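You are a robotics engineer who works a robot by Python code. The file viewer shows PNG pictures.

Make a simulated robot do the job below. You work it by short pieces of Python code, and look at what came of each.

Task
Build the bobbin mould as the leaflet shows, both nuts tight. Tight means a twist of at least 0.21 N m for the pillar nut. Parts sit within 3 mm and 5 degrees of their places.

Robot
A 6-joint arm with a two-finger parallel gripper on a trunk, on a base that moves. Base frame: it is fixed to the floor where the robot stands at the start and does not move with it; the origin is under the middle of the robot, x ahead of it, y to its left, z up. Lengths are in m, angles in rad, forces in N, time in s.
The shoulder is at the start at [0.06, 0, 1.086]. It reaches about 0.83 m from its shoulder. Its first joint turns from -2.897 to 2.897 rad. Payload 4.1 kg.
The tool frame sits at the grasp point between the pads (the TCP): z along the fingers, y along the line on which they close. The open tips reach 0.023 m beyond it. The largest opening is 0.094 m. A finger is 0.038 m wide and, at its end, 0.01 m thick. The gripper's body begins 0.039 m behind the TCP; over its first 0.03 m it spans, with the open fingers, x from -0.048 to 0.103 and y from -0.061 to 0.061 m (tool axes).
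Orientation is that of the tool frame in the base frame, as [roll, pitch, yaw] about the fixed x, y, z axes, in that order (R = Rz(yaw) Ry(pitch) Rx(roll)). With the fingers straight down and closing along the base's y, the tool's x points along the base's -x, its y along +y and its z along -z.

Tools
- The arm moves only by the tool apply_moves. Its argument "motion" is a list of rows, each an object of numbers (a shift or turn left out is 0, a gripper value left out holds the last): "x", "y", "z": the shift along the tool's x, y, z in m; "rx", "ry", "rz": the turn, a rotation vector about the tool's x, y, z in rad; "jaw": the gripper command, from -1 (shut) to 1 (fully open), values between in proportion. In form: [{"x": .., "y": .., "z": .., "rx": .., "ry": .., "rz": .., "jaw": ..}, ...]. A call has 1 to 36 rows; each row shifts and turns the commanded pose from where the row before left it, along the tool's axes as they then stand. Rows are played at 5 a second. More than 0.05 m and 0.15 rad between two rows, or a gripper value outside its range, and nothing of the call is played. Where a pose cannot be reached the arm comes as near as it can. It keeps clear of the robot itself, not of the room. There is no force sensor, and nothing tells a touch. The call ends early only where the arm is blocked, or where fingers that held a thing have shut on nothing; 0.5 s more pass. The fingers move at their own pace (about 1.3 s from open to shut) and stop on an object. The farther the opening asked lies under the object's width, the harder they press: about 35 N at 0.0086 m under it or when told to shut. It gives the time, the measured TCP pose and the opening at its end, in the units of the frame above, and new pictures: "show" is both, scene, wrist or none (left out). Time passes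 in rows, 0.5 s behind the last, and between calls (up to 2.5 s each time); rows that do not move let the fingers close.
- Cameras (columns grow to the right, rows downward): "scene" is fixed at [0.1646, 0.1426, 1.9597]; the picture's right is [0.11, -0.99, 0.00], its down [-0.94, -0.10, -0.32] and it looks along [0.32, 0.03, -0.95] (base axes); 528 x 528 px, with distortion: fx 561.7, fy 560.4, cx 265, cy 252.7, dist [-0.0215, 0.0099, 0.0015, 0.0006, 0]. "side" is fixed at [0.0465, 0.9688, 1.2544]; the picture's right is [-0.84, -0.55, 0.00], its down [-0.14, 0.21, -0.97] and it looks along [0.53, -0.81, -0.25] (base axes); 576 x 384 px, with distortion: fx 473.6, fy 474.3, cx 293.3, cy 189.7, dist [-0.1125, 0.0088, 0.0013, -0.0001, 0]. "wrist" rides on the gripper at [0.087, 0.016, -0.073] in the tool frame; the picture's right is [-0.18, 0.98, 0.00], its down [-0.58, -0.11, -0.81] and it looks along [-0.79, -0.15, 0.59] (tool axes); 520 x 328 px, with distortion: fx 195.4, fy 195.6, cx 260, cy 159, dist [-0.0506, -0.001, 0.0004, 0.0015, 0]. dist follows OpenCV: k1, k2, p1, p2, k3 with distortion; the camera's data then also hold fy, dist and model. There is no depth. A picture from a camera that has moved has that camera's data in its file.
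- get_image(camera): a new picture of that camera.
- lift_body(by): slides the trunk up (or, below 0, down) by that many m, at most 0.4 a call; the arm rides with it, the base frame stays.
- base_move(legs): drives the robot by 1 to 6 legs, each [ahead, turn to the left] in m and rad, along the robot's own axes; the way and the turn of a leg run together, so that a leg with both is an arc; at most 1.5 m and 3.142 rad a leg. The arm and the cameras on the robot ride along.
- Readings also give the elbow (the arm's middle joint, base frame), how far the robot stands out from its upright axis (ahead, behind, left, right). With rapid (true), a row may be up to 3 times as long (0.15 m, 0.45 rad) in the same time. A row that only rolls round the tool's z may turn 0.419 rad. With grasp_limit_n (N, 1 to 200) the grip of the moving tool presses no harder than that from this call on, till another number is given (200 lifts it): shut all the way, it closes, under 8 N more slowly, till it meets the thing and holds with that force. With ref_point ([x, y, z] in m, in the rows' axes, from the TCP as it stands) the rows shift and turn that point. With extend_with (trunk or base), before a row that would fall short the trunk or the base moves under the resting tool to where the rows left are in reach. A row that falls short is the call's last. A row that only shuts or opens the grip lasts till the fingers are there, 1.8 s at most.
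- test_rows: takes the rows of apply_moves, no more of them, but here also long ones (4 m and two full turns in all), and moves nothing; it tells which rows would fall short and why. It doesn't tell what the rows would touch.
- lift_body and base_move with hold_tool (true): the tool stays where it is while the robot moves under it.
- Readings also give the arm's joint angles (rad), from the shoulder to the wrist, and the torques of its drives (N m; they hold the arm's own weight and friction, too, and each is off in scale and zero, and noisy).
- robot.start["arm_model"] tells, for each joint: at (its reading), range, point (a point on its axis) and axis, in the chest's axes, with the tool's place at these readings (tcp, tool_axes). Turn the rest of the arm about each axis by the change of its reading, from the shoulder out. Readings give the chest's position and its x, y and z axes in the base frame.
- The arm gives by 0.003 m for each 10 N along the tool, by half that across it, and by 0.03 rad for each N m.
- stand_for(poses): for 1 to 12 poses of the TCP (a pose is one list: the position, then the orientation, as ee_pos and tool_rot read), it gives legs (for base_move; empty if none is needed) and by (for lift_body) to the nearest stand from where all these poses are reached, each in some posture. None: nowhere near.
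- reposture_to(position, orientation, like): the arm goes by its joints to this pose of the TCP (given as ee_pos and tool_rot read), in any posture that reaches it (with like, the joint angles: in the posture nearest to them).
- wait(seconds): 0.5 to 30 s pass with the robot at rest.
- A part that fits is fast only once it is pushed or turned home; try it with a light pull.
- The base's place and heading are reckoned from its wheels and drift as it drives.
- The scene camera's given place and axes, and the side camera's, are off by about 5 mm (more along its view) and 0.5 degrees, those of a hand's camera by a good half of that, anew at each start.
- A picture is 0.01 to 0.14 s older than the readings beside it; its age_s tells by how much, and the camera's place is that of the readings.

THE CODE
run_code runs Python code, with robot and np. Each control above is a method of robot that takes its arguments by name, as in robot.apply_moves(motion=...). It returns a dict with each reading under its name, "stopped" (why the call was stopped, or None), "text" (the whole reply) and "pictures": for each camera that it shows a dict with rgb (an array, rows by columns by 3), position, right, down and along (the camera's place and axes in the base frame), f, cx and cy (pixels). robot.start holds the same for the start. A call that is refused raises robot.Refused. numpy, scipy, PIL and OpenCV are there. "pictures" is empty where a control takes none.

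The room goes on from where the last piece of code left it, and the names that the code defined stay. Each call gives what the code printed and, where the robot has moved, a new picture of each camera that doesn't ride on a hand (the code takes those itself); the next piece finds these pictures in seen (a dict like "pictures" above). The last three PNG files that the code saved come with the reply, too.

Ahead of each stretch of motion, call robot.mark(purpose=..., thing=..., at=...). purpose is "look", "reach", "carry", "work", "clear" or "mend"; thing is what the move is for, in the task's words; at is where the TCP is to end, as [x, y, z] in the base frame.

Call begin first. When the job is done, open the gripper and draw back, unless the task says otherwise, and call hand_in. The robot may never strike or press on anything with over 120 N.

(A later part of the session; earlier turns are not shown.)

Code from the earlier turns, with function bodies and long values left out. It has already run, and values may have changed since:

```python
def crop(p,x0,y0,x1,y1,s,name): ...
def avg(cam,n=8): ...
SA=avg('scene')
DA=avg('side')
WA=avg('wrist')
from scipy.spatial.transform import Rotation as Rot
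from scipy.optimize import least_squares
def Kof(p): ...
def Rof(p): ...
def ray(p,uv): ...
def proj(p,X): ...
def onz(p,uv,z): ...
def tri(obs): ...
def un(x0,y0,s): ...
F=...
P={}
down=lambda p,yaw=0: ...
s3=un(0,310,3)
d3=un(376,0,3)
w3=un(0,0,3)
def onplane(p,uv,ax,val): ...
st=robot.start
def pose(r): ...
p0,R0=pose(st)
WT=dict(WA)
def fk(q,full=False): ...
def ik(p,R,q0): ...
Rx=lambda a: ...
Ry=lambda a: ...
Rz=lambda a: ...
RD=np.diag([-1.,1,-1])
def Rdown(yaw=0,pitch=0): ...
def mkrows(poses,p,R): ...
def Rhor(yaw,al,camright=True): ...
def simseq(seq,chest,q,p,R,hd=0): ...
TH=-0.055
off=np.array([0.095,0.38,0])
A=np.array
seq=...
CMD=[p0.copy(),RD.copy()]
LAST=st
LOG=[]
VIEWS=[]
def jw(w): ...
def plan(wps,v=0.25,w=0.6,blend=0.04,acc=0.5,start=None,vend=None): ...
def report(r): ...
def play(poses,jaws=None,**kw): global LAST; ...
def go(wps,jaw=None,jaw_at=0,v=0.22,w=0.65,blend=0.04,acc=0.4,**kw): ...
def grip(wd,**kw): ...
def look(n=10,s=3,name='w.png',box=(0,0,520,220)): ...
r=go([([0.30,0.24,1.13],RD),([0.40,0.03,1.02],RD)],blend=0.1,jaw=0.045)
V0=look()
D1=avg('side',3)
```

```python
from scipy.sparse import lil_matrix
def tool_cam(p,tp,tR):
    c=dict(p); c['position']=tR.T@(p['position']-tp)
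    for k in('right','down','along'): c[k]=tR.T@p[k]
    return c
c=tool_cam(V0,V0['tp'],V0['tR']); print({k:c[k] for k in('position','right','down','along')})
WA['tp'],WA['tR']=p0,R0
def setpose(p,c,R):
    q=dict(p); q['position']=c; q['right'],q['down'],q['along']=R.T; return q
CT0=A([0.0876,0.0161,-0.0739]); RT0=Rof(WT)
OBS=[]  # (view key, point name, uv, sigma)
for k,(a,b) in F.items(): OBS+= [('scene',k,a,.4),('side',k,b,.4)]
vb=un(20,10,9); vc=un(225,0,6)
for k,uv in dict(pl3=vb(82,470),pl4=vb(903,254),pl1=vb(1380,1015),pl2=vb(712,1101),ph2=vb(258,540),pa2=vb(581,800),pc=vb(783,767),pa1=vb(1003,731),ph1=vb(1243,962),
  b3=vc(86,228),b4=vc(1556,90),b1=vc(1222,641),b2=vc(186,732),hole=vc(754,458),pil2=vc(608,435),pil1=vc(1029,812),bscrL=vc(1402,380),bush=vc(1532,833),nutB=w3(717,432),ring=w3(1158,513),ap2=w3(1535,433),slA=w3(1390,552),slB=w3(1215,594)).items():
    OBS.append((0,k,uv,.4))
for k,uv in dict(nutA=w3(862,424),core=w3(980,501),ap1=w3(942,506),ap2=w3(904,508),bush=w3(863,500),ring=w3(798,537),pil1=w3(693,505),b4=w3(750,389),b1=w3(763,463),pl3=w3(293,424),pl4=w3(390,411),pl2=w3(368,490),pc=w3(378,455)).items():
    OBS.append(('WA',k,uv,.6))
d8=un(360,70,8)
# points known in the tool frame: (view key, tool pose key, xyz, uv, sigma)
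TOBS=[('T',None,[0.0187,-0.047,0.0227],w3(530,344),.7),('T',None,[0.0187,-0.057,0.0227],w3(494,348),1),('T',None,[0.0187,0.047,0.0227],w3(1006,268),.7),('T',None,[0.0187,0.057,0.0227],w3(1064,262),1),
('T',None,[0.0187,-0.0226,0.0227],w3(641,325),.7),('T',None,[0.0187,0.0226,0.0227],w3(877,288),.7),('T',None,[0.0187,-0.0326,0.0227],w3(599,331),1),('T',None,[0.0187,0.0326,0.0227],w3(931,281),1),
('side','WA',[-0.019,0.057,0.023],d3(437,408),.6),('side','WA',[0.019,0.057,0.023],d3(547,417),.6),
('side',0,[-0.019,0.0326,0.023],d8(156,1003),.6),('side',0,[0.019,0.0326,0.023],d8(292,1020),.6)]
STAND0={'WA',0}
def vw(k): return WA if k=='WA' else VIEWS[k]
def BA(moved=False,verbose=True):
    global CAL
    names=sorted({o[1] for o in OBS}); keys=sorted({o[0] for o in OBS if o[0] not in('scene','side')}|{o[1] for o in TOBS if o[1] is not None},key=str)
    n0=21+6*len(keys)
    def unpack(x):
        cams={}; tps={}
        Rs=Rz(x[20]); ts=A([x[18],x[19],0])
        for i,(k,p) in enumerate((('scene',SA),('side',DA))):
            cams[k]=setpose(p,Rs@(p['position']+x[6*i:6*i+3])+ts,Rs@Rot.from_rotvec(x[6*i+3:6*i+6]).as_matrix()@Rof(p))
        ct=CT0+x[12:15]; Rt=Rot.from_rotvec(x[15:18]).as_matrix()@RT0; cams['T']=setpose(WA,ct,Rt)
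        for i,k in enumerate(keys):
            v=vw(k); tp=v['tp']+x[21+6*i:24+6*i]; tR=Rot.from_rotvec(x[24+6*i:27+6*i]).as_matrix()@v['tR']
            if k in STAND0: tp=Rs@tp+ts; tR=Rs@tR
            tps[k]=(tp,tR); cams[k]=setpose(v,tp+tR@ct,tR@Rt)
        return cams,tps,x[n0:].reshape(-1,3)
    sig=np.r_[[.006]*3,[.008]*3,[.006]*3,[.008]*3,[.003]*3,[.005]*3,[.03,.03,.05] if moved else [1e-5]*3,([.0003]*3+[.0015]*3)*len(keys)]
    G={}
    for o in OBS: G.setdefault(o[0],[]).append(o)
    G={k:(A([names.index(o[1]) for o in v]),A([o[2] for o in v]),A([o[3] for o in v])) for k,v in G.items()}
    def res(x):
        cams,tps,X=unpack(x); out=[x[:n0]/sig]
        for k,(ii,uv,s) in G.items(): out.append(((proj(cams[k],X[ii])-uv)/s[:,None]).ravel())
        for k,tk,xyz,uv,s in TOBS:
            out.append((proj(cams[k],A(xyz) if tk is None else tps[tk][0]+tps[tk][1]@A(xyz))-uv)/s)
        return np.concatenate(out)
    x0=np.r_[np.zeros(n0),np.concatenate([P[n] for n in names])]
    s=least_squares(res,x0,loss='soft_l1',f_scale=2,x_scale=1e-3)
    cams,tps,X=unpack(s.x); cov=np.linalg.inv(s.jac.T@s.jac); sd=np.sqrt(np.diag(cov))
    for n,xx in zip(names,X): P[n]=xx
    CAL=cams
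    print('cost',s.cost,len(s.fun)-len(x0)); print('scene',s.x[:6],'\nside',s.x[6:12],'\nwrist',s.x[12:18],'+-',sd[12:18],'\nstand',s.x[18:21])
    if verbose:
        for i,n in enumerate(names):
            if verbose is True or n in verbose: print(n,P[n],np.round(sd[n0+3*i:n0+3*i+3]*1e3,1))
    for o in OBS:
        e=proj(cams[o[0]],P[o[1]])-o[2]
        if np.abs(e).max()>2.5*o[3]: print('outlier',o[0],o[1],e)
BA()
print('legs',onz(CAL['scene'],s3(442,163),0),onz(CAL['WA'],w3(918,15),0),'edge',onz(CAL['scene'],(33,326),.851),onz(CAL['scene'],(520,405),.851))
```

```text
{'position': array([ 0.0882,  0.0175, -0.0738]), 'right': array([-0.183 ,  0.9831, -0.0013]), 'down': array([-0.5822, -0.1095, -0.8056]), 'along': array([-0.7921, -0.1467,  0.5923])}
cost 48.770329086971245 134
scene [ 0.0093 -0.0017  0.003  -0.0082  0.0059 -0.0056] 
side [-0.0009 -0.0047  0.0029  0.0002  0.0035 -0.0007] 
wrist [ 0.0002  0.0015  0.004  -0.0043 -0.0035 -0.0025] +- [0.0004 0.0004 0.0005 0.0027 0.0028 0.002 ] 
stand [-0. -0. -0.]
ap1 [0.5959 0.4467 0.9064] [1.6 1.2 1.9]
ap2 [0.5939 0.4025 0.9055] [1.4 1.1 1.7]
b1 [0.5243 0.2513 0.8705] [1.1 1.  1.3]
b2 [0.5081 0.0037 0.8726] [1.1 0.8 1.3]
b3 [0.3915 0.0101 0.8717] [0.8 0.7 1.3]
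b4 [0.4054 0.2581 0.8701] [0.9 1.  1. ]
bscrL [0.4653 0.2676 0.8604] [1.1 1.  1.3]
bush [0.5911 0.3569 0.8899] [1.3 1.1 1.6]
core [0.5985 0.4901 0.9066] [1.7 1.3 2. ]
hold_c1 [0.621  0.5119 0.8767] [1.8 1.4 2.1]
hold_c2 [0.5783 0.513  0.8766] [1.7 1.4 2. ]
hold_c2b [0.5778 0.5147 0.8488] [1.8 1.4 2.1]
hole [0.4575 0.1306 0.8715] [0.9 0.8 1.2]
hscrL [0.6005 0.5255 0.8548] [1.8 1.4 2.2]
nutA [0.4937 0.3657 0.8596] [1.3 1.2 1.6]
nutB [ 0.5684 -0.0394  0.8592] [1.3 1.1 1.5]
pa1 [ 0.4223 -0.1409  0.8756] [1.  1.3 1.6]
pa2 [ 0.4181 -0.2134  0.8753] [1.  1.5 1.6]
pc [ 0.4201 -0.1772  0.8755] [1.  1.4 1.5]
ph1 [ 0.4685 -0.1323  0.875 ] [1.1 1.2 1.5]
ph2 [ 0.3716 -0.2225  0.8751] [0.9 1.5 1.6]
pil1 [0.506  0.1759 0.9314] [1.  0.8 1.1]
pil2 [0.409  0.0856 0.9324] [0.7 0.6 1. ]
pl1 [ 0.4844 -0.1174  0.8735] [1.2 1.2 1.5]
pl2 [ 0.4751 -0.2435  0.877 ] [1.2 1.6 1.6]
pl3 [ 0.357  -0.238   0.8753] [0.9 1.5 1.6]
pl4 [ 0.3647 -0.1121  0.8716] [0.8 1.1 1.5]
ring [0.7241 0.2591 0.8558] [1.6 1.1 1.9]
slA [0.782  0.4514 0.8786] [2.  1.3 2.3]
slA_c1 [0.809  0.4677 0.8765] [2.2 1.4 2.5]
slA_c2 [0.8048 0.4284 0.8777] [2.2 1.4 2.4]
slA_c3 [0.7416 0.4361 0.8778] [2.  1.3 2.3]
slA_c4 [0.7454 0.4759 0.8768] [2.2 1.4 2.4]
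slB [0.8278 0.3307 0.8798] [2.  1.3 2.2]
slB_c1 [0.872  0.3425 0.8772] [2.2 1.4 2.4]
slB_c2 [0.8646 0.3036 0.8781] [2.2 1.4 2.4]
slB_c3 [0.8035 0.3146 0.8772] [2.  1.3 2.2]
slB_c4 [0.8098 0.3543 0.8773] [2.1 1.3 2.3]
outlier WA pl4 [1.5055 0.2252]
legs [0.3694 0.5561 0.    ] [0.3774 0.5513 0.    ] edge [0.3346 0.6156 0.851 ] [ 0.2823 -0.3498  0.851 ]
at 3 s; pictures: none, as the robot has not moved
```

```python
robot.mark(purpose='reach',thing='core pin',at=[0.598,0.49,0.92])
r=robot.base_move(legs=[[0,1.566],[0.272,0]]); LAST=r
print(r['text']); print({k:v for k,v in r['pictures']['scene'].items() if k!='rgb'})
V1=look(4)
```

```text
t: 9.4
ee_pos: [-0.0094, 0.671, 1.02]
tool_rot: [3.14, -0.002, -1.603]
opening: 0.0453
joint angles: [-0.086, 0.094, 0.0, 2.206, 0.002, 0.841, 0.084]
joint torques: [0.54, -8.7, 0.12, -5.58, 0.05, 0.03, -0.01]
elbow: [0.01, 0.3925, 1.3935]
trunk travel left (down, up): [-0.516, 0.074]
robot x, y, heading: [0.008, 0.2682, 1.536]
stands out: [0.448, 0.257, 0.276, 0.268]
chest position: [0.0068, 0.2723, 1.0859]
chest axes: [[0.0336, 0.9994, -0.0002], [-0.9994, 0.0336, -0.0001], [-0.0001, 0.0002, 1.0]]
{'position': array([0.1646, 0.1426, 1.9597]), 'right': array([ 0.1096, -0.994 ,  0.    ]), 'down': array([-0.9424, -0.1039, -0.318 ]), 'along': array([ 0.3161,  0.0348, -0.9481]), 'f': 561.7, 'cx': 265.0, 'cy': 252.7, 'fy': 560.4, 'dist': array([-0.0215,  0.0099,  0.0015,  0.0006,  0.    ]), 'model': 'radial', 'age_s': 0.084}
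view 1
at 9 s; pictures: scene, side, w.png
```

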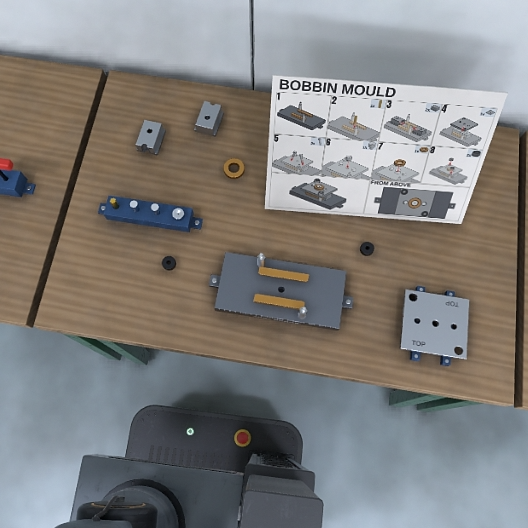

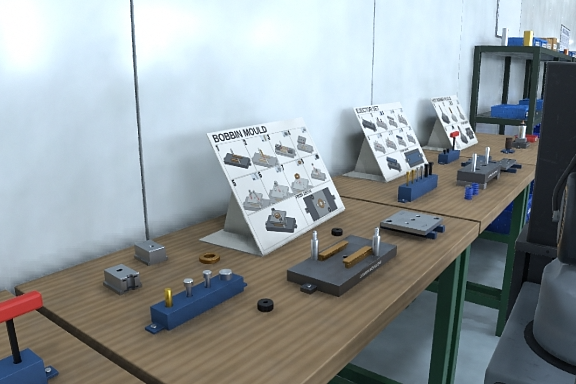

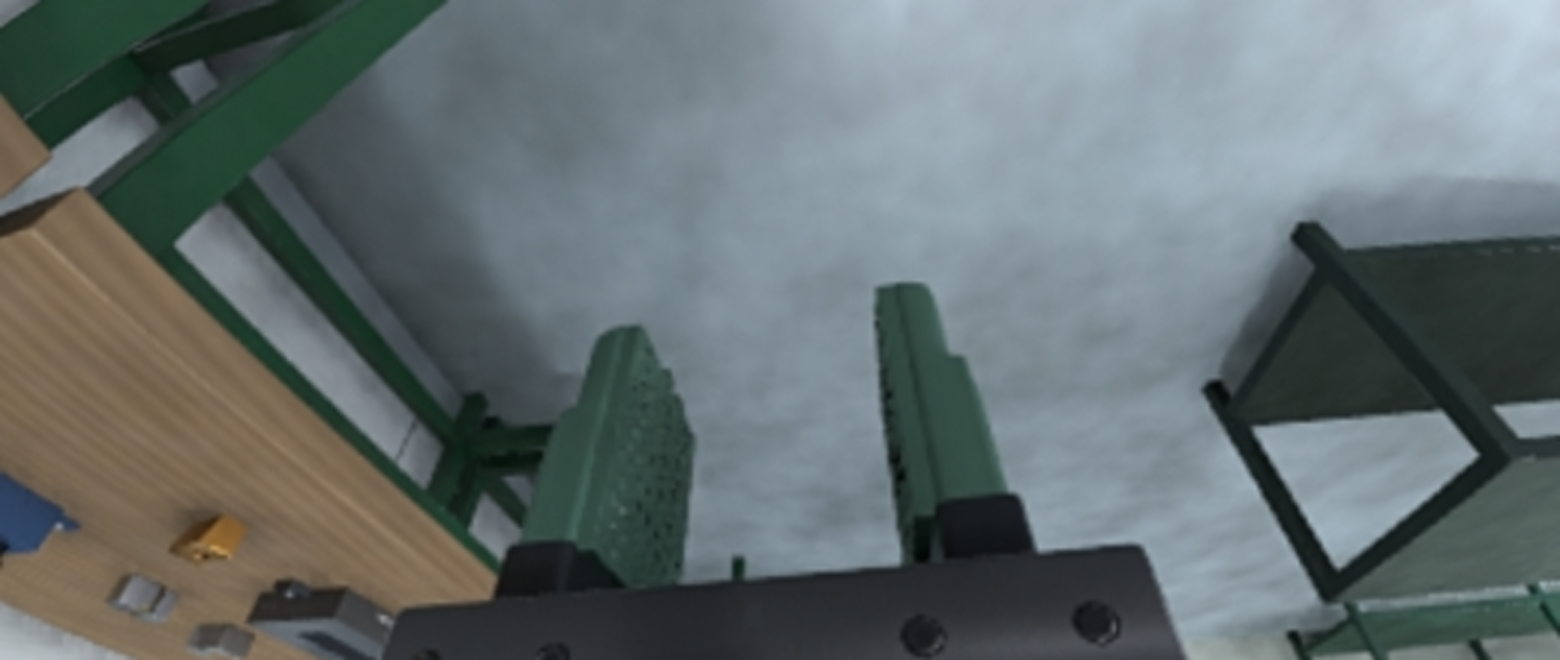

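```python
cs=CAL['scene']
print('start',onz(cs,(231,430.5),.917),onz(cs,(400,448),.917))
a,b=onz(cs,(83.5,454.5),.917),onz(cs,(243,470.5),.917); print('now',a,b,np.arctan2(*(a-b)[1::-1]))
print('base side',onz(cs,(160,405.5),.21),onz(cs,(280,419),.21),onz(cs,(128,440),.21),onz(cs,(302,450),.21))
print('column',onz(cs,(245,453),.21),onz(cs,(289,458),.21))
print('odo corner',A([0.0068,0.2723,0])+Rz(1.537)@A([0.18,-0.105,0]))
```

```text
start [0.1782 0.1942 0.917 ] [ 0.1798 -0.1059  0.917 ]
now [0.1107 0.4467 0.917 ] [0.1142 0.1653 0.917 ] 1.5831560942596692
base side [0.2301 0.4519 0.21  ] [0.2292 0.0883 0.21  ] [0.1221 0.5303 0.21  ] [0.1483 0.0153 0.21  ]
column [0.1225 0.1815 0.21  ] [0.1222 0.0514 0.21  ]
odo corner [0.1178 0.4486 0.    ]
at 9 s; pictures: none, as the robot has not moved
```

```python
robot.mark(purpose='reach',thing='core pin',at=[0.598,0.49,0.92])
r=robot.base_move(legs=[[0.015,0],[0.109*1.42,-1.42]]); LAST=r
print(r['text'])
V2=look(10)
```

```text
t: 13.6
ee_pos: [0.4945, 0.4853, 1.0191]
tool_rot: [-3.141, -0.002, -2.984]
opening: 0.0453
joint angles: [-0.084, 0.096, 0.0, 2.204, 0.002, 0.843, 0.082]
joint torques: [0.35, -8.64, 0.01, -5.63, 0.0, 0.03, 0.03]
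elbow: [0.2249, 0.4189, 1.3948]
trunk travel left (down, up): [-0.516, 0.074]
robot x, y, heading: [0.1031, 0.3917, 0.155]
stands out: [0.448, 0.257, 0.276, 0.268]
chest position: [0.1027, 0.3929, 1.0866]
chest axes: [[0.9876, 0.1569, -0.0003], [-0.1569, 0.9876, -0.0001], [0.0003, 0.0001, 1.0]]
view 2
at 14 s; pictures: scene, side, w.png
```

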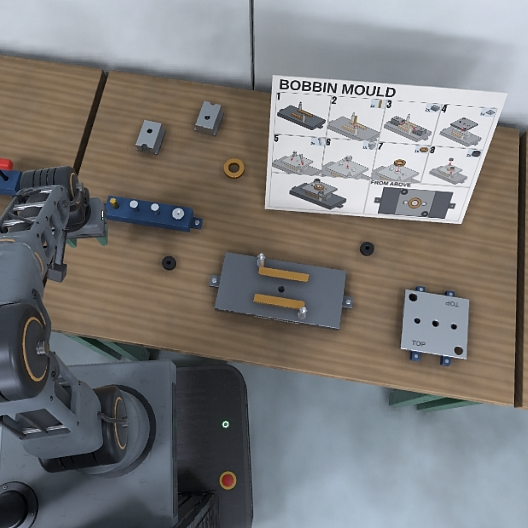

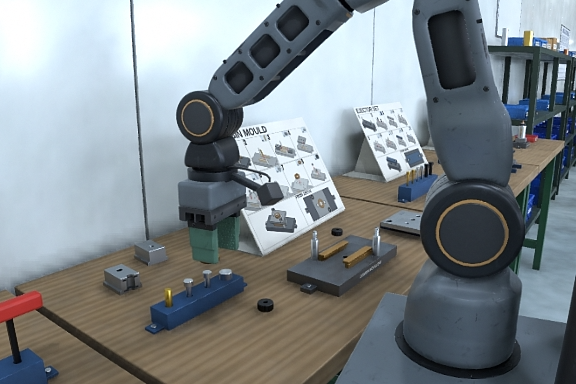

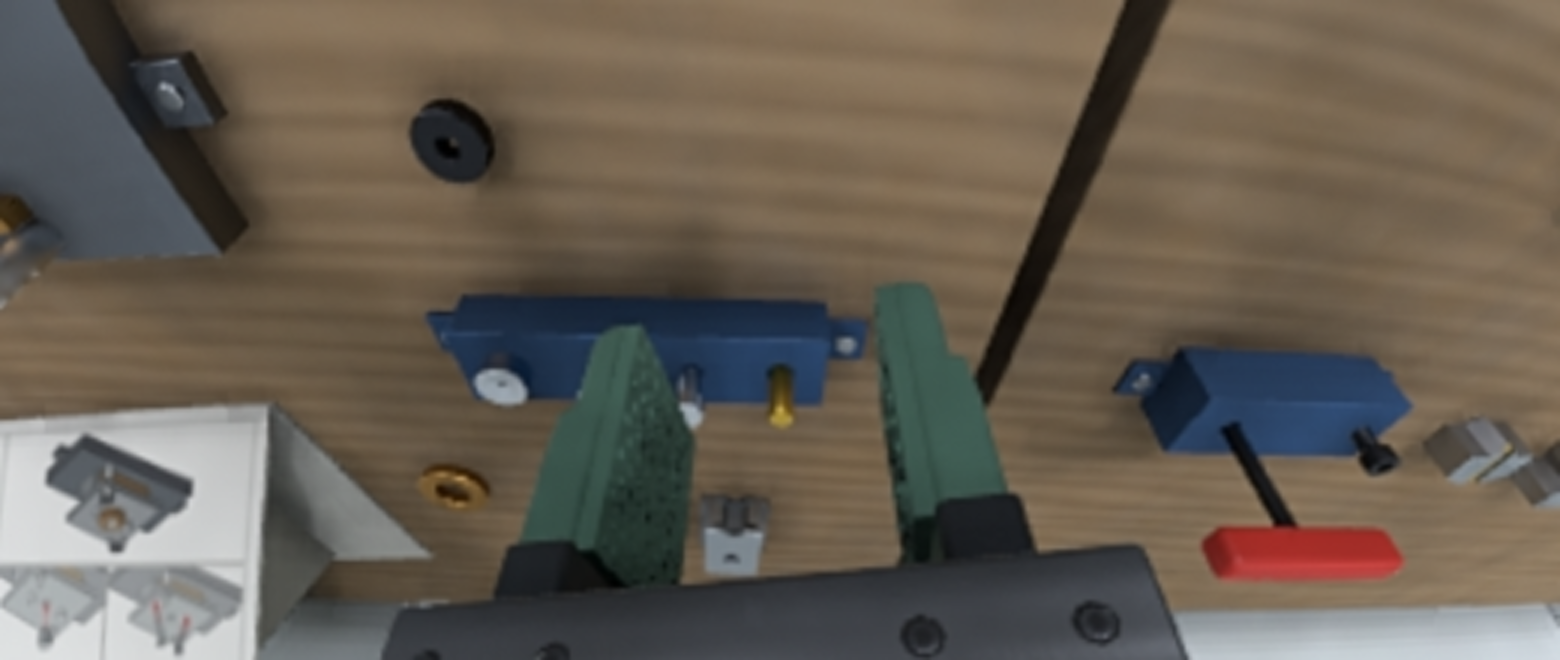

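```python
D2=avg('side',3)
crop(V2,130,85,300,200,9,'a.png')
crop(V2,0,0,180,100,8,'b.png')
crop(D2,150,160,290,320,7,'c.png')
def fkw(r):
    p,R=fk(r['joint angles']); C=A(r['chest axes']).T; return A(r['chest position'])+C@p,C@R
for v,rr in((WA,st),(V0,LOG[0][2]),(V1,None),(V2,r)):
    c=tool_cam(v,v['tp'],v['tR']); print(c['position'],Rot.from_matrix(Rof(c)@RT0.T).as_rotvec(), None if rr is None else fkw(rr)[0]-v['tp'])
for i in range(3):
    p=robot.get_image(camera='wrist')['pictures']['wrist']; print(p['position'],p['along'])
```

```text
[ 0.0876  0.0161 -0.0739] [0. 0. 0.] [-0.0004 -0.0009  0.0002]
[ 0.0882  0.0175 -0.0738] [-0.0026  0.0011 -0.0031] [ 0.0001 -0.0007  0.0014]
[ 0.087   0.0158 -0.0709] [-0.0013 -0.0006 -0.0014] None
[ 0.0883  0.0161 -0.0733] [-0.003  -0.0009 -0.0019] [-0.0015 -0.0013  0.0003]
[0.4049 0.4874 1.0926] [ 0.8054 -0.0217 -0.5924]
[0.4049 0.4874 1.0926] [ 0.8054 -0.0217 -0.5924]
[0.4049 0.4874 1.0926] [ 0.8054 -0.0217 -0.5924]
at 14 s; pictures: a.png, b.png, c.png
```

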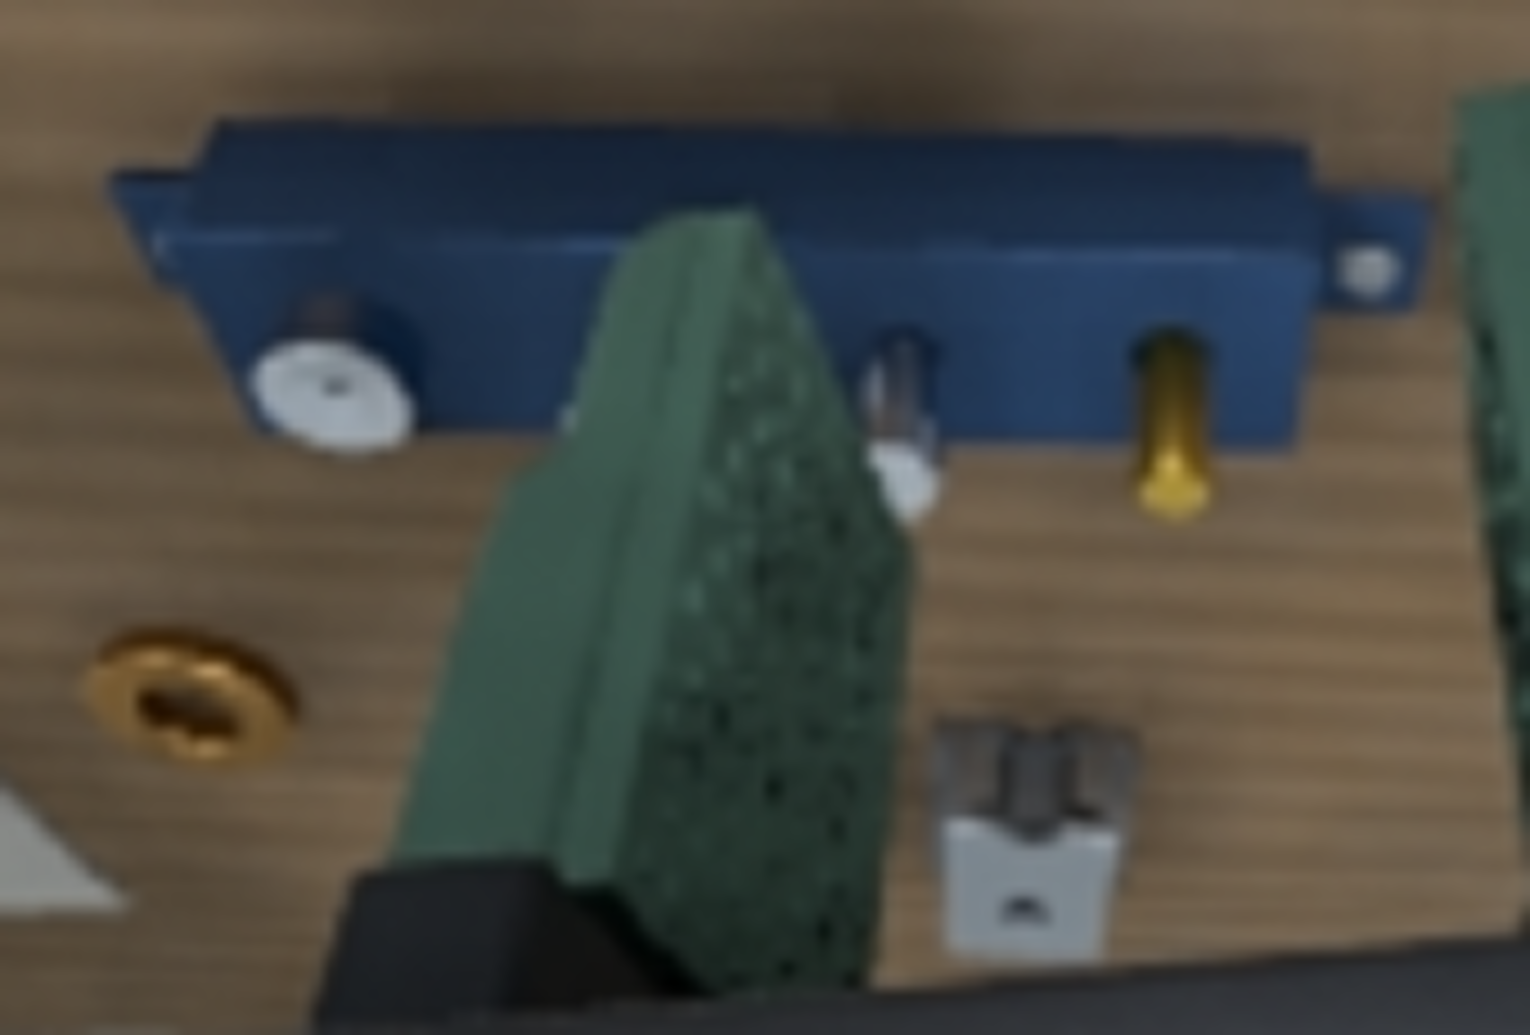

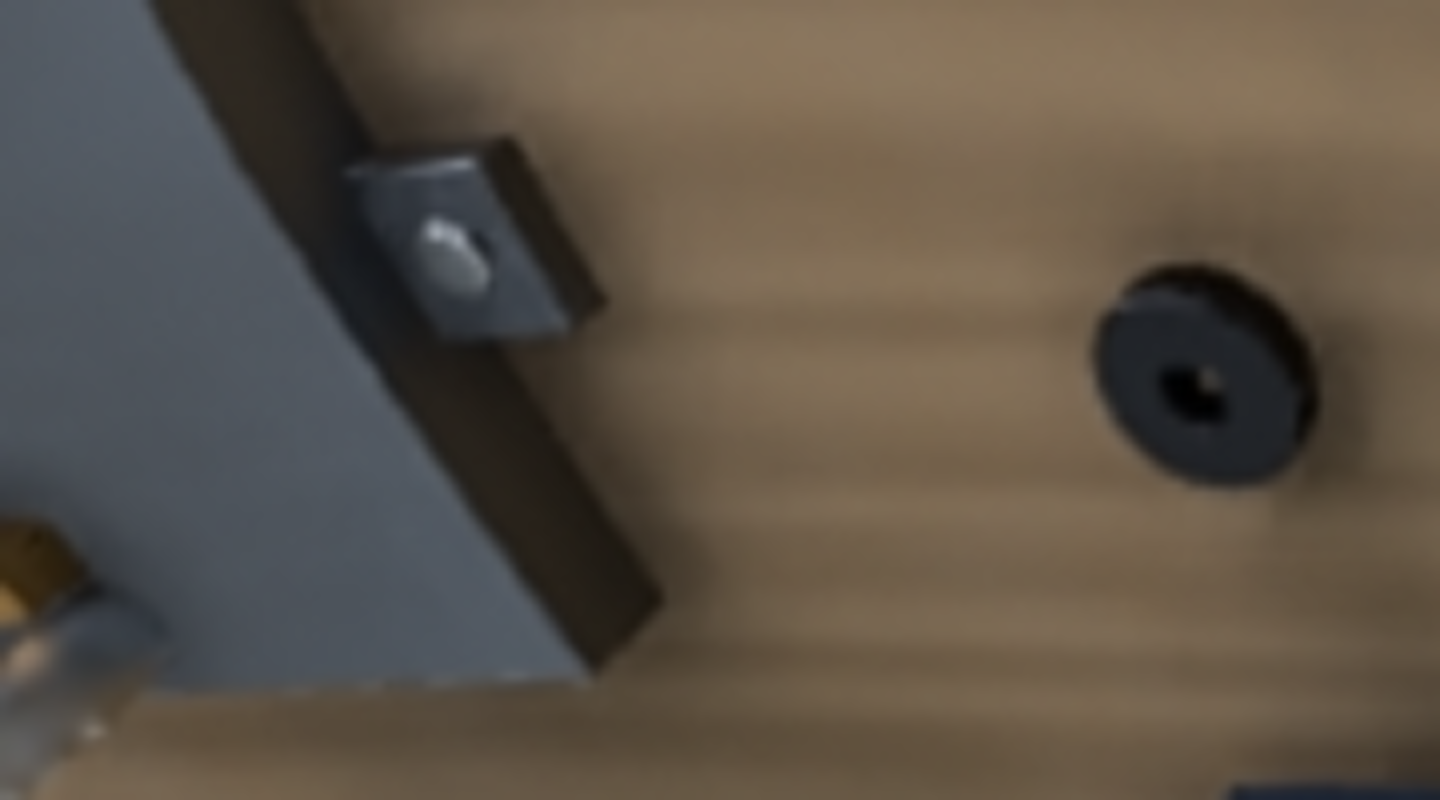

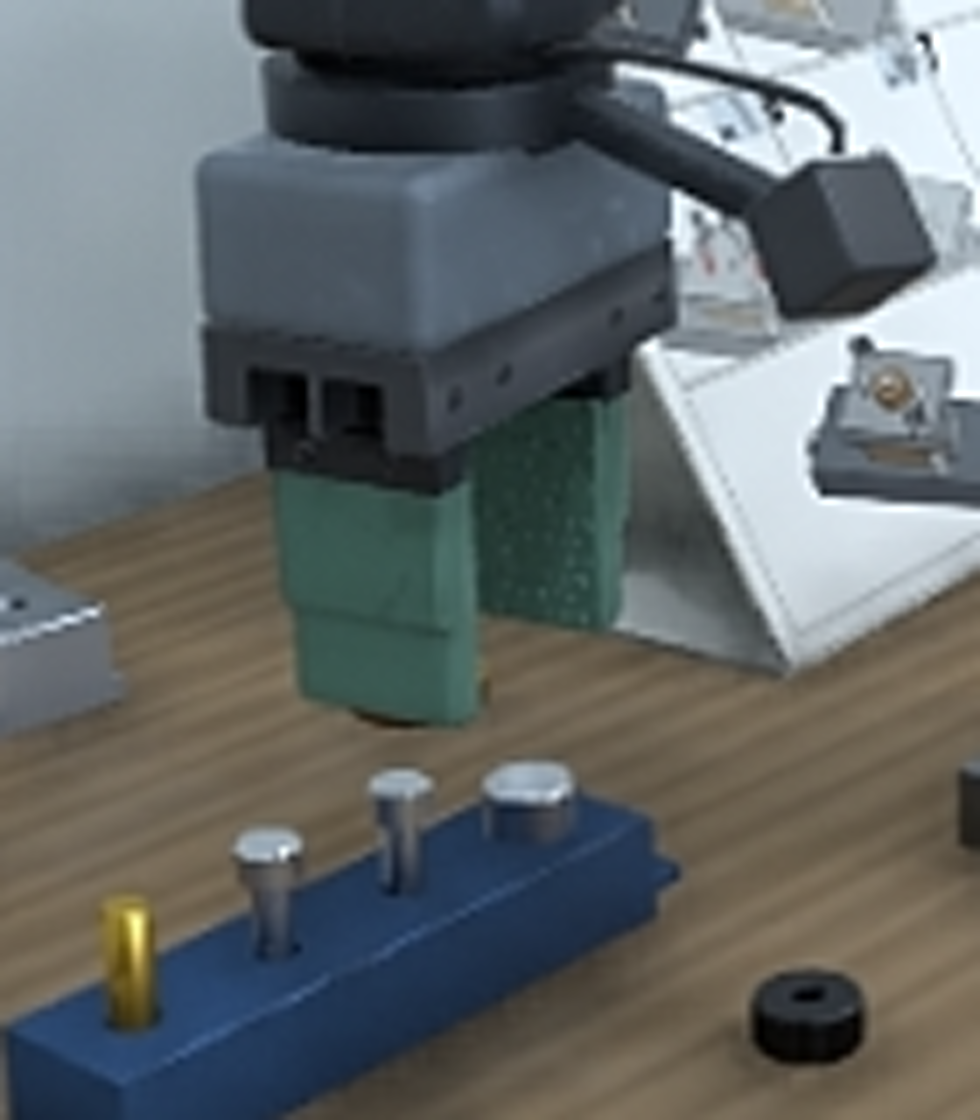

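```python
CTN=A([0.0874,0.0162,-0.073]); RTN=Rot.from_rotvec([-0.0017,-0.0001,-0.0016]).as_matrix()@RT0
CH=[(A(r['chest position']),A(r['chest axes']).T)]
def rmean(Rs): return Rot.from_matrix(A(Rs)).mean().as_matrix()
def chest(): return np.mean([c[0] for c in CH],0),rmean([c[1] for c in CH])
def fkc(q):
    c,C=chest(); p,R=fk(q); return c+C@p,C@R
def fuse(r,p):
    a=pose(r); Rb=Rof(p)@RTN.T; b=(p['position']-Rb@CTN,Rb); c=fkc(r['joint angles'])
    return (a[0]+b[0]+c[0])/3,rmean([a[1],b[1],c[1]]),(a,b,c)
V2['tp'],V2['tR'],_=fuse(r,V2)
CMD[:]=[V2['tp'].copy(),V2['tR'].copy()]
def look(n=10,s=3,name='w.png',box=(0,0,520,220)):
    CH.append((A(LAST['chest position']),A(LAST['chest axes']).T))
    p=avg('wrist',n); p['tp'],p['tR'],p['src']=fuse(LAST,p); p['open']=LAST['opening']; p['q']=LAST['joint angles']; p['cmd']=(CMD[0].copy(),CMD[1].copy()); VIEWS.append(p)
    print('view',len(VIEWS)-1,'fused-cmd',np.round((p['tp']-CMD[0])*1e3,1),np.round(Rot.from_matrix(p['tR']@CMD[1].T).as_rotvec()*1e3,1),'src',[np.round((s_[0]-CMD[0])*1e3,1).tolist() for s_ in p['src']])
    crop(p,*box,s,name); return p
def BA(verbose=True):
    global CAL,TPS
    names=sorted({o[1] for o in OBS}); keys=sorted({o[0] for o in OBS if o[0] not in('scene','side')}|{o[1] for o in TOBS if o[1] is not None},key=str)
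    n0=21+6*len(keys)
    def unpack(x):
        cams={}; tps={}
        Rs=Rz(x[20]); ts=A([x[18],x[19],0])
        for i,(k,p) in enumerate((('scene',SA),('side',DA))):
            cams[k]=setpose(p,Rs@(p['position']+x[6*i:6*i+3])+ts,Rs@Rot.from_rotvec(x[6*i+3:6*i+6]).as_matrix()@Rof(p))
        ct=CT0+x[12:15]; Rt=Rot.from_rotvec(x[15:18]).as_matrix()@RT0; cams['T']=setpose(WA,ct,Rt)
        for i,k in enumerate(keys):
            v=vw(k); tp=v['tp']+x[21+6*i:24+6*i]; tR=Rot.from_rotvec(x[24+6*i:27+6*i]).as_matrix()@v['tR']
            if k in STAND0: tp=Rs@tp+ts; tR=Rs@tR
            tps[k]=(tp,tR); cams[k]=setpose(v,tp+tR@ct,tR@Rt)
        return cams,tps,x[n0:].reshape(-1,3)
    sig=np.r_[[.006]*3,[.008]*3,[.006]*3,[.008]*3,[.003]*3,[.005]*3,[.03,.03,.05],([.0005]*3+[.0013]*3)*len(keys)]
    G={}
    for o in OBS: G.setdefault(o[0],[]).append(o)
    G={k:(A([names.index(o[1]) for o in v]),A([o[2] for o in v]),A([o[3] for o in v])) for k,v in G.items()}
    def res(x):
        cams,tps,X=unpack(x); out=[x[:n0]/sig]
        for k,(ii,uv,s) in G.items(): out.append(((proj(cams[k],X[ii])-uv)/s[:,None]).ravel())
        for k,tk,xyz,uv,s in TOBS:
            out.append((proj(cams[k],A(xyz) if tk is None else tps[tk][0]+tps[tk][1]@A(xyz))-uv)/s)
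        for g in LEVEL:
            z=X[[names.index(n) for n in g],2]; out.append((z-z.mean())/2e-4)
        return np.concatenate(out)
    x0=np.r_[np.zeros(n0),np.concatenate([P[n] for n in names])]
    s=least_squares(res,x0,x_scale=1e-3,max_nfev=6)
    s=least_squares(res,s.x,loss='soft_l1',f_scale=2,x_scale=1e-3)
    cams,tps,X=unpack(s.x); cov=np.linalg.inv(s.jac.T@s.jac); sd=np.sqrt(np.diag(cov))
    for n,xx in zip(names,X): P[n]=xx
    CAL=cams; TPS=tps
    print('cost',s.cost,len(s.fun)-len(x0)); print('scene',s.x[:6],'\nside',s.x[6:12],'\nwrist',s.x[12:18],'+-',sd[12:18],'\nstand',s.x[18:21])
    if verbose:
        for i,n in enumerate(names):
            if verbose is True or n in verbose: print(n,P[n],np.round(sd[n0+3*i:n0+3*i+3]*1e3,1))
    for o in OBS:
        e=proj(cams[o[0]],P[o[1]])-o[2]
        if np.abs(e).max()>2.5*o[3]: print('outlier',o[0],o[1],e)
LEVEL=[['b1','b2','b3','b4','hole'],['pl1','pl2','pl3','pl4','ph1','ph2','pc','pa1','pa2'],['nutA','nutB'],['ap1','ap2'],['hold_c1','hold_c2'],['slA','slB']+['sl%s_c%d'%(a,i) for a in 'AB' for i in(1,2,3,4)]]
ua=un(130,85,9); ub=un(0,0,8); uc=un(150,160,7)
for k,uv in dict(core=ua(1175,495),bush=ua(333,395),hscrL=ua(1370,271),hold_c2=ua(1318,260),hold_c2b=ua(1310,145),hold_c1=ua(1297,450),ring=ua(189,708),slA=ua(1025,914),slA_c1=ua(1103,962),slA_c2=ua(946,951),slA_c3=ua(943,820),slA_c4=ua(1121,828),nutA=ub(1195,392),bscrL=ub(452,258),b1=ub(591,677)).items(): OBS.append((2,k,uv,.35))
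TOBS+=[('side',2,[-0.0187,0.0323,0.0227],uc(298,699),.6),('side',2,[0.0187,0.0323,0.0227],uc(452,727),.6),('side',2,[0.0187,0.0229,0.0227],uc(479,717),.6)]
BA(verbose=['core','ap1','ap2','bush','hole','pil1','pil2','b1','b2','b3','b4','nutA','nutB','ring','slA','slB','pc','hold_c2','hold_c2b'])
```

```text
cost 74.13194844810303 200
scene [ 0.0094 -0.0008  0.0037 -0.0085  0.0064 -0.0058] 
side [-0.0007 -0.0074  0.0045  0.0037  0.0014 -0.001 ] 
wrist [ 0.0003  0.0012  0.0037 -0.007  -0.0031 -0.0024] +- [0.0004 0.0003 0.0004 0.0017 0.002  0.0021] 
stand [ 0.0038 -0.0024 -0.0075]
ap1 [0.6024 0.4396 0.9077] [1.1 1.  0.9]
ap2 [0.5999 0.3954 0.9076] [1.  0.9 0.9]
b1 [0.5299 0.2454 0.8716] [1.  1.  0.8]
b2 [ 0.5122 -0.0024  0.8716] [1.7 1.5 0.8]
b3 [0.3952 0.0051 0.8716] [1.6 1.5 0.8]
b4 [0.4108 0.2529 0.8715] [1.  1.1 0.8]
bush [0.5969 0.3503 0.8911] [1.  0.9 0.9]
core [0.6047 0.4836 0.9093] [1.1 0.8 1.1]
hold_c2 [0.5849 0.5064 0.8793] [1.  0.7 1. ]
hold_c2b [0.585  0.5073 0.851 ] [1.1 0.8 1.2]
hole [0.4621 0.1253 0.8716] [1.3 1.3 0.8]
nutA [0.4995 0.3599 0.8604] [0.9 0.9 1.1]
nutB [ 0.571  -0.0453  0.8604] [1.9 1.6 1.1]
pc [ 0.4227 -0.1832  0.874 ] [2.2 2.  1.1]
pil1 [0.5108 0.17   0.9321] [1.3 1.2 0.9]
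pil2 [0.4132 0.0804 0.9326] [1.5 1.4 1. ]
ring [0.7284 0.2512 0.8573] [1.4 1.2 1.2]
slA [0.7884 0.4426 0.8803] [1.3 1.1 1.1]
slB [0.8336 0.322  0.8803] [1.5 1.4 1.1]
at 14 s; pictures: none, as the robot has not moved
```

```python
TH=-np.arctan2(*(P['b1']-P['b2']+P['b4']-P['b3'])[:2]); print(TH)
robot.mark(purpose='reach',thing='core pin',at=[0.6047,0.4836,0.919])
r=go([([0.596,0.4836,0.985],Rdown(0)),([0.6047,0.4836,0.942],Rdown(TH))],jaw=0.03)
V3=look(s=6,box=(130,50,390,200))
print(r['text'])
D3=avg('side',3); crop(D3,120,200,260,340,7,'c.png')
```

```text
-0.06702520599663782
t 15.3 pos [0.6054 0.4822 0.9395] meas-cmd mm [ 0.7 -1.4 -2.5] rot mrad [ 1.5 -1.1  1.4] open 0.0302 stopped None
  q [-0.021, 0.536, 0.0, 1.845, 0.002, 0.759, 0.241] tq [0.7, -14.63, 0.07, -5.13, 0.05, -0.06, -0.03] chest [0.1024, 0.3929, 1.0866]
view 3 fused-cmd [-0.  -1.3 -1.5] [ 1.  -1.6  2.9] src [[0.7, -1.4, -2.5], [-0.0, -1.1, -0.4], [-0.8, -1.4, -1.6]]
t: 15.3
ee_pos: [0.6054, 0.4822, 0.9395]
tool_rot: [3.14, 0.001, 3.076]
opening: 0.0302
joint angles: [-0.021, 0.536, 0.0, 1.845, 0.002, 0.759, 0.241]
joint torques: [0.7, -14.63, 0.07, -5.13, 0.05, -0.06, -0.03]
elbow: [0.349, 0.4371, 1.3358]
joints allow a turn about the tool's z of: [2.618, -3.142]
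trunk travel left (down, up): [-0.516, 0.074]
robot x, y, heading: [0.103, 0.3917, 0.155]
stands out: [0.56, 0.257, 0.276, 0.268]
chest position: [0.1024, 0.3929, 1.0866]
chest axes: [[0.9876, 0.1569, -0.0001], [-0.1569, 0.9876, -0.0001], [0.0001, 0.0001, 1.0]]
at 15 s; pictures: scene, side, w.png, c.png
```

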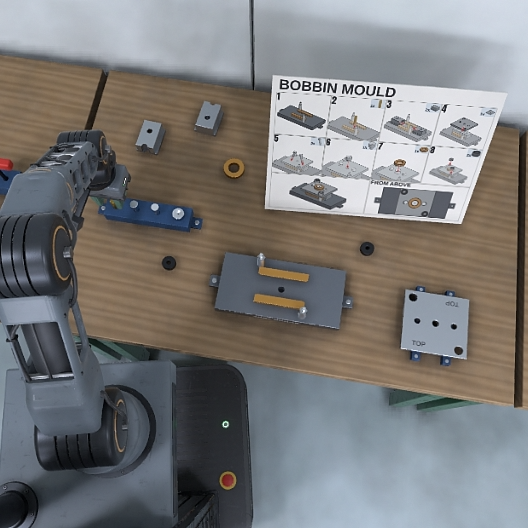

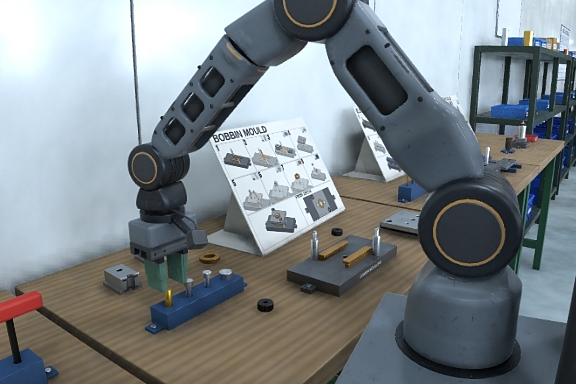

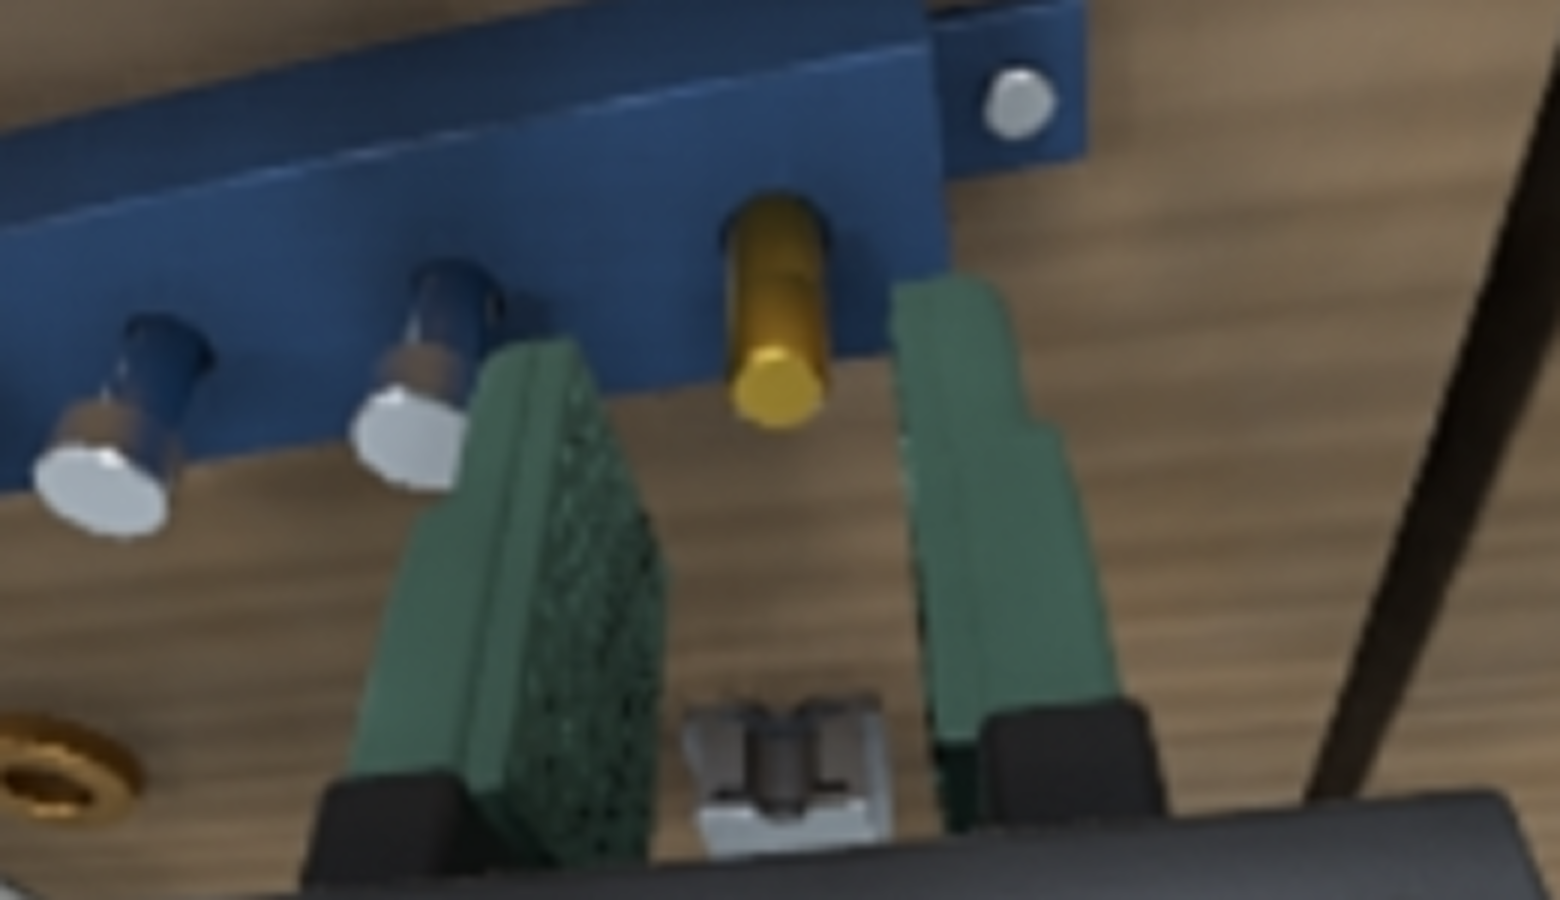

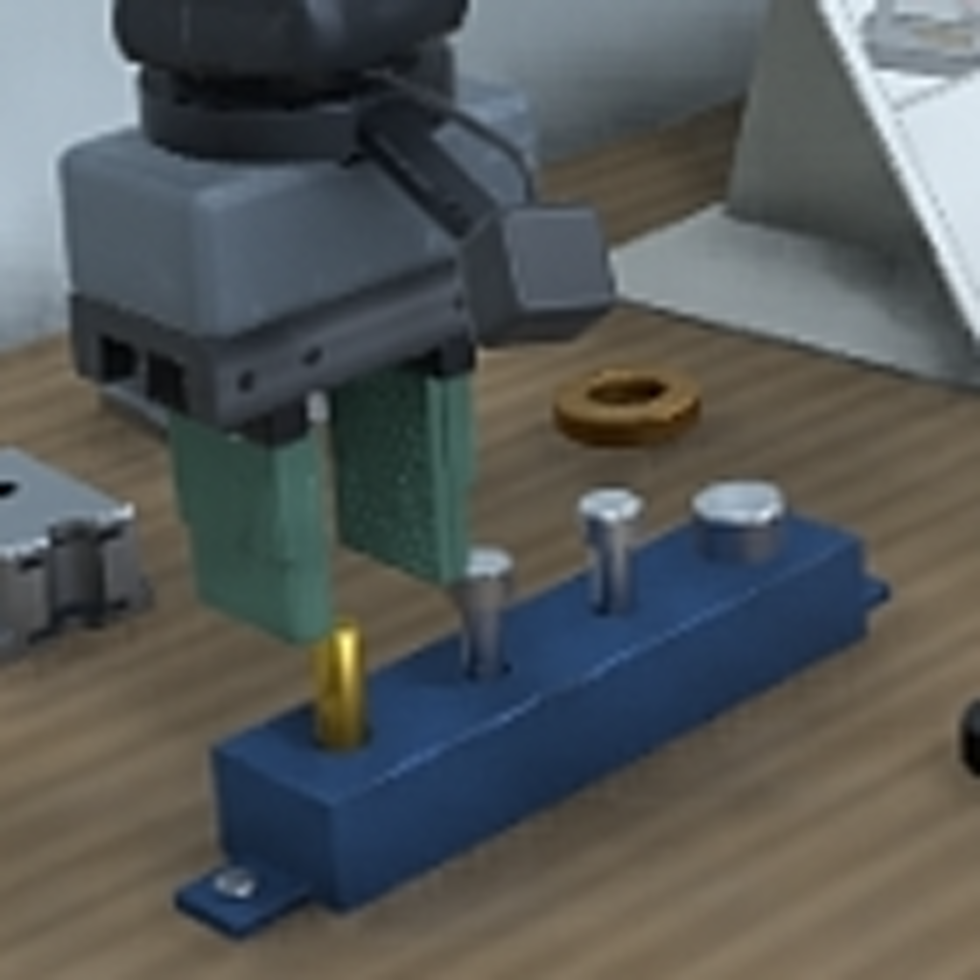

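```python
u6=un(130,50,6); uc=un(120,200,7)
for k,uv in dict(core=u6(779,387),ap2=u6(100,492),hscrL=u6(1021,106),hold_c2=u6(929,42),ring=u6(46,790),slA_c3=u6(696,806),slA_c4=u6(866,796)).items(): OBS.append((3,k,uv,.35))
P['coreb']=P['core']-[0,0,.03]
OBS+=[(3,'coreb',u6(776,244),.5),(2,'coreb',ua(1171,355),.5),('side','coreb',uc(342,739),.5)]; LEVEL[4].append('coreb')
TOBS+=[('side',3,[-0.0187,0.0248,0.0227],uc(197,598),.6),('side',3,[0.0187,0.0248,0.0227],uc(297,646),.6),('side',3,[0.0187,0.0154,0.0227],uc(332,632),.7),
 ('T',None,[0.0187,-0.0153,0.0227],u6(576,337),.7),('T',None,[0.0187,0.0153,0.0227],u6(893,286),.7)]
BA(verbose=['core','coreb','ap1','ap2','bush','hole','pil1','pil2','slA','slB','pc','hold_c2','hold_c2b'])
def intool(k,X): tp,tR=TPS[k]; return tR.T@(X-tp)
print(intool(3,P['core']),intool(3,P['coreb']),TPS[3][0]-CMD[0])
print('pin dia',np.linalg.norm(onz(CAL[3],u6(728,350),0.903)-onz(CAL[3],u6(831,345),0.903)),'hole',np.linalg.norm(onz(CAL[3],u6(720,246),0.879)-onz(CAL[3],u6(832,240),0.879)))
```

```text
cost 84.58943382289127 228
scene [ 0.0103  0.0001  0.0036 -0.0094  0.0073 -0.0056] 
side [-0.0007 -0.0077  0.0042  0.0031  0.0027 -0.0007] 
wrist [ 0.0002  0.0012  0.0036 -0.0069 -0.0016 -0.0027] +- [0.0003 0.0003 0.0004 0.0016 0.0018 0.002 ] 
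stand [ 0.0039 -0.0026 -0.0076]
ap1 [0.6022 0.4393 0.9071] [0.9 0.8 0.7]
ap2 [0.5996 0.3953 0.9069] [0.7 0.7 0.7]
bush [0.5966 0.3501 0.8907] [0.8 0.7 0.8]
core [0.6042 0.4837 0.9087] [0.9 0.5 1. ]
coreb [0.6058 0.4832 0.8785] [0.8 0.6 0.8]
hold_c2 [0.5847 0.5063 0.8786] [0.6 0.5 0.8]
hold_c2b [0.5846 0.507  0.8505] [0.9 0.6 1. ]
hole [0.462  0.125  0.8714] [1.2 1.2 0.7]
pc [ 0.4226 -0.1834  0.874 ] [2.  1.9 1.1]
pil1 [0.5107 0.1698 0.9319] [1.2 1.1 0.9]
pil2 [0.4132 0.0802 0.9325] [1.4 1.3 1. ]
slA [0.7881 0.4424 0.8795] [1.1 0.9 0.9]
slB [0.8333 0.3218 0.8795] [1.3 1.1 0.9]
[0.0007 0.0011 0.0321] [-0.0009  0.0007  0.0623] [ 0.0001 -0.0012 -0.0012]
pin dia 0.01187673954924731 hole 0.014514036158478369
at 15 s; pictures: none, as the robot has not moved
```

```python
robot.mark(purpose='reach',thing='core pin',at=[0.6047,0.4836,0.918])
ps=plan([(CMD[0]+CMD[1]@A([0.0003,0.0009,0.023]),CMD[1])],v=0.06)
r=play(ps+[ps[-1]]*2,[None]*(len(ps)+1)+[-1])
V4=look(s=6,box=(130,50,390,200))
D4=avg('side',3); crop(D4,130,250,220,340,10,'c.png')
```

```text
t 17.2 pos [0.6046 0.483  0.9193] meas-cmd mm [ 0.1 -1.5  0.3] rot mrad [ 1.4 -3.1  1.4] open 0.0106 stopped None
  q [-0.023, 0.583, 0.0, 1.848, 0.002, 0.707, 0.243] tq [0.55, -14.54, -0.02, -5.03, 0.06, 0.03, -0.01] chest [0.1024, 0.3929, 1.0866]
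view 4 fused-cmd [-0.1 -1.5 -0.1] [ 1.7 -2.8  2.9] src [[0.1, -1.5, 0.3], [-0.3, -1.7, -0.3], [-0.2, -1.3, -0.4]]
at 17 s; pictures: scene, side, w.png, c.png
```

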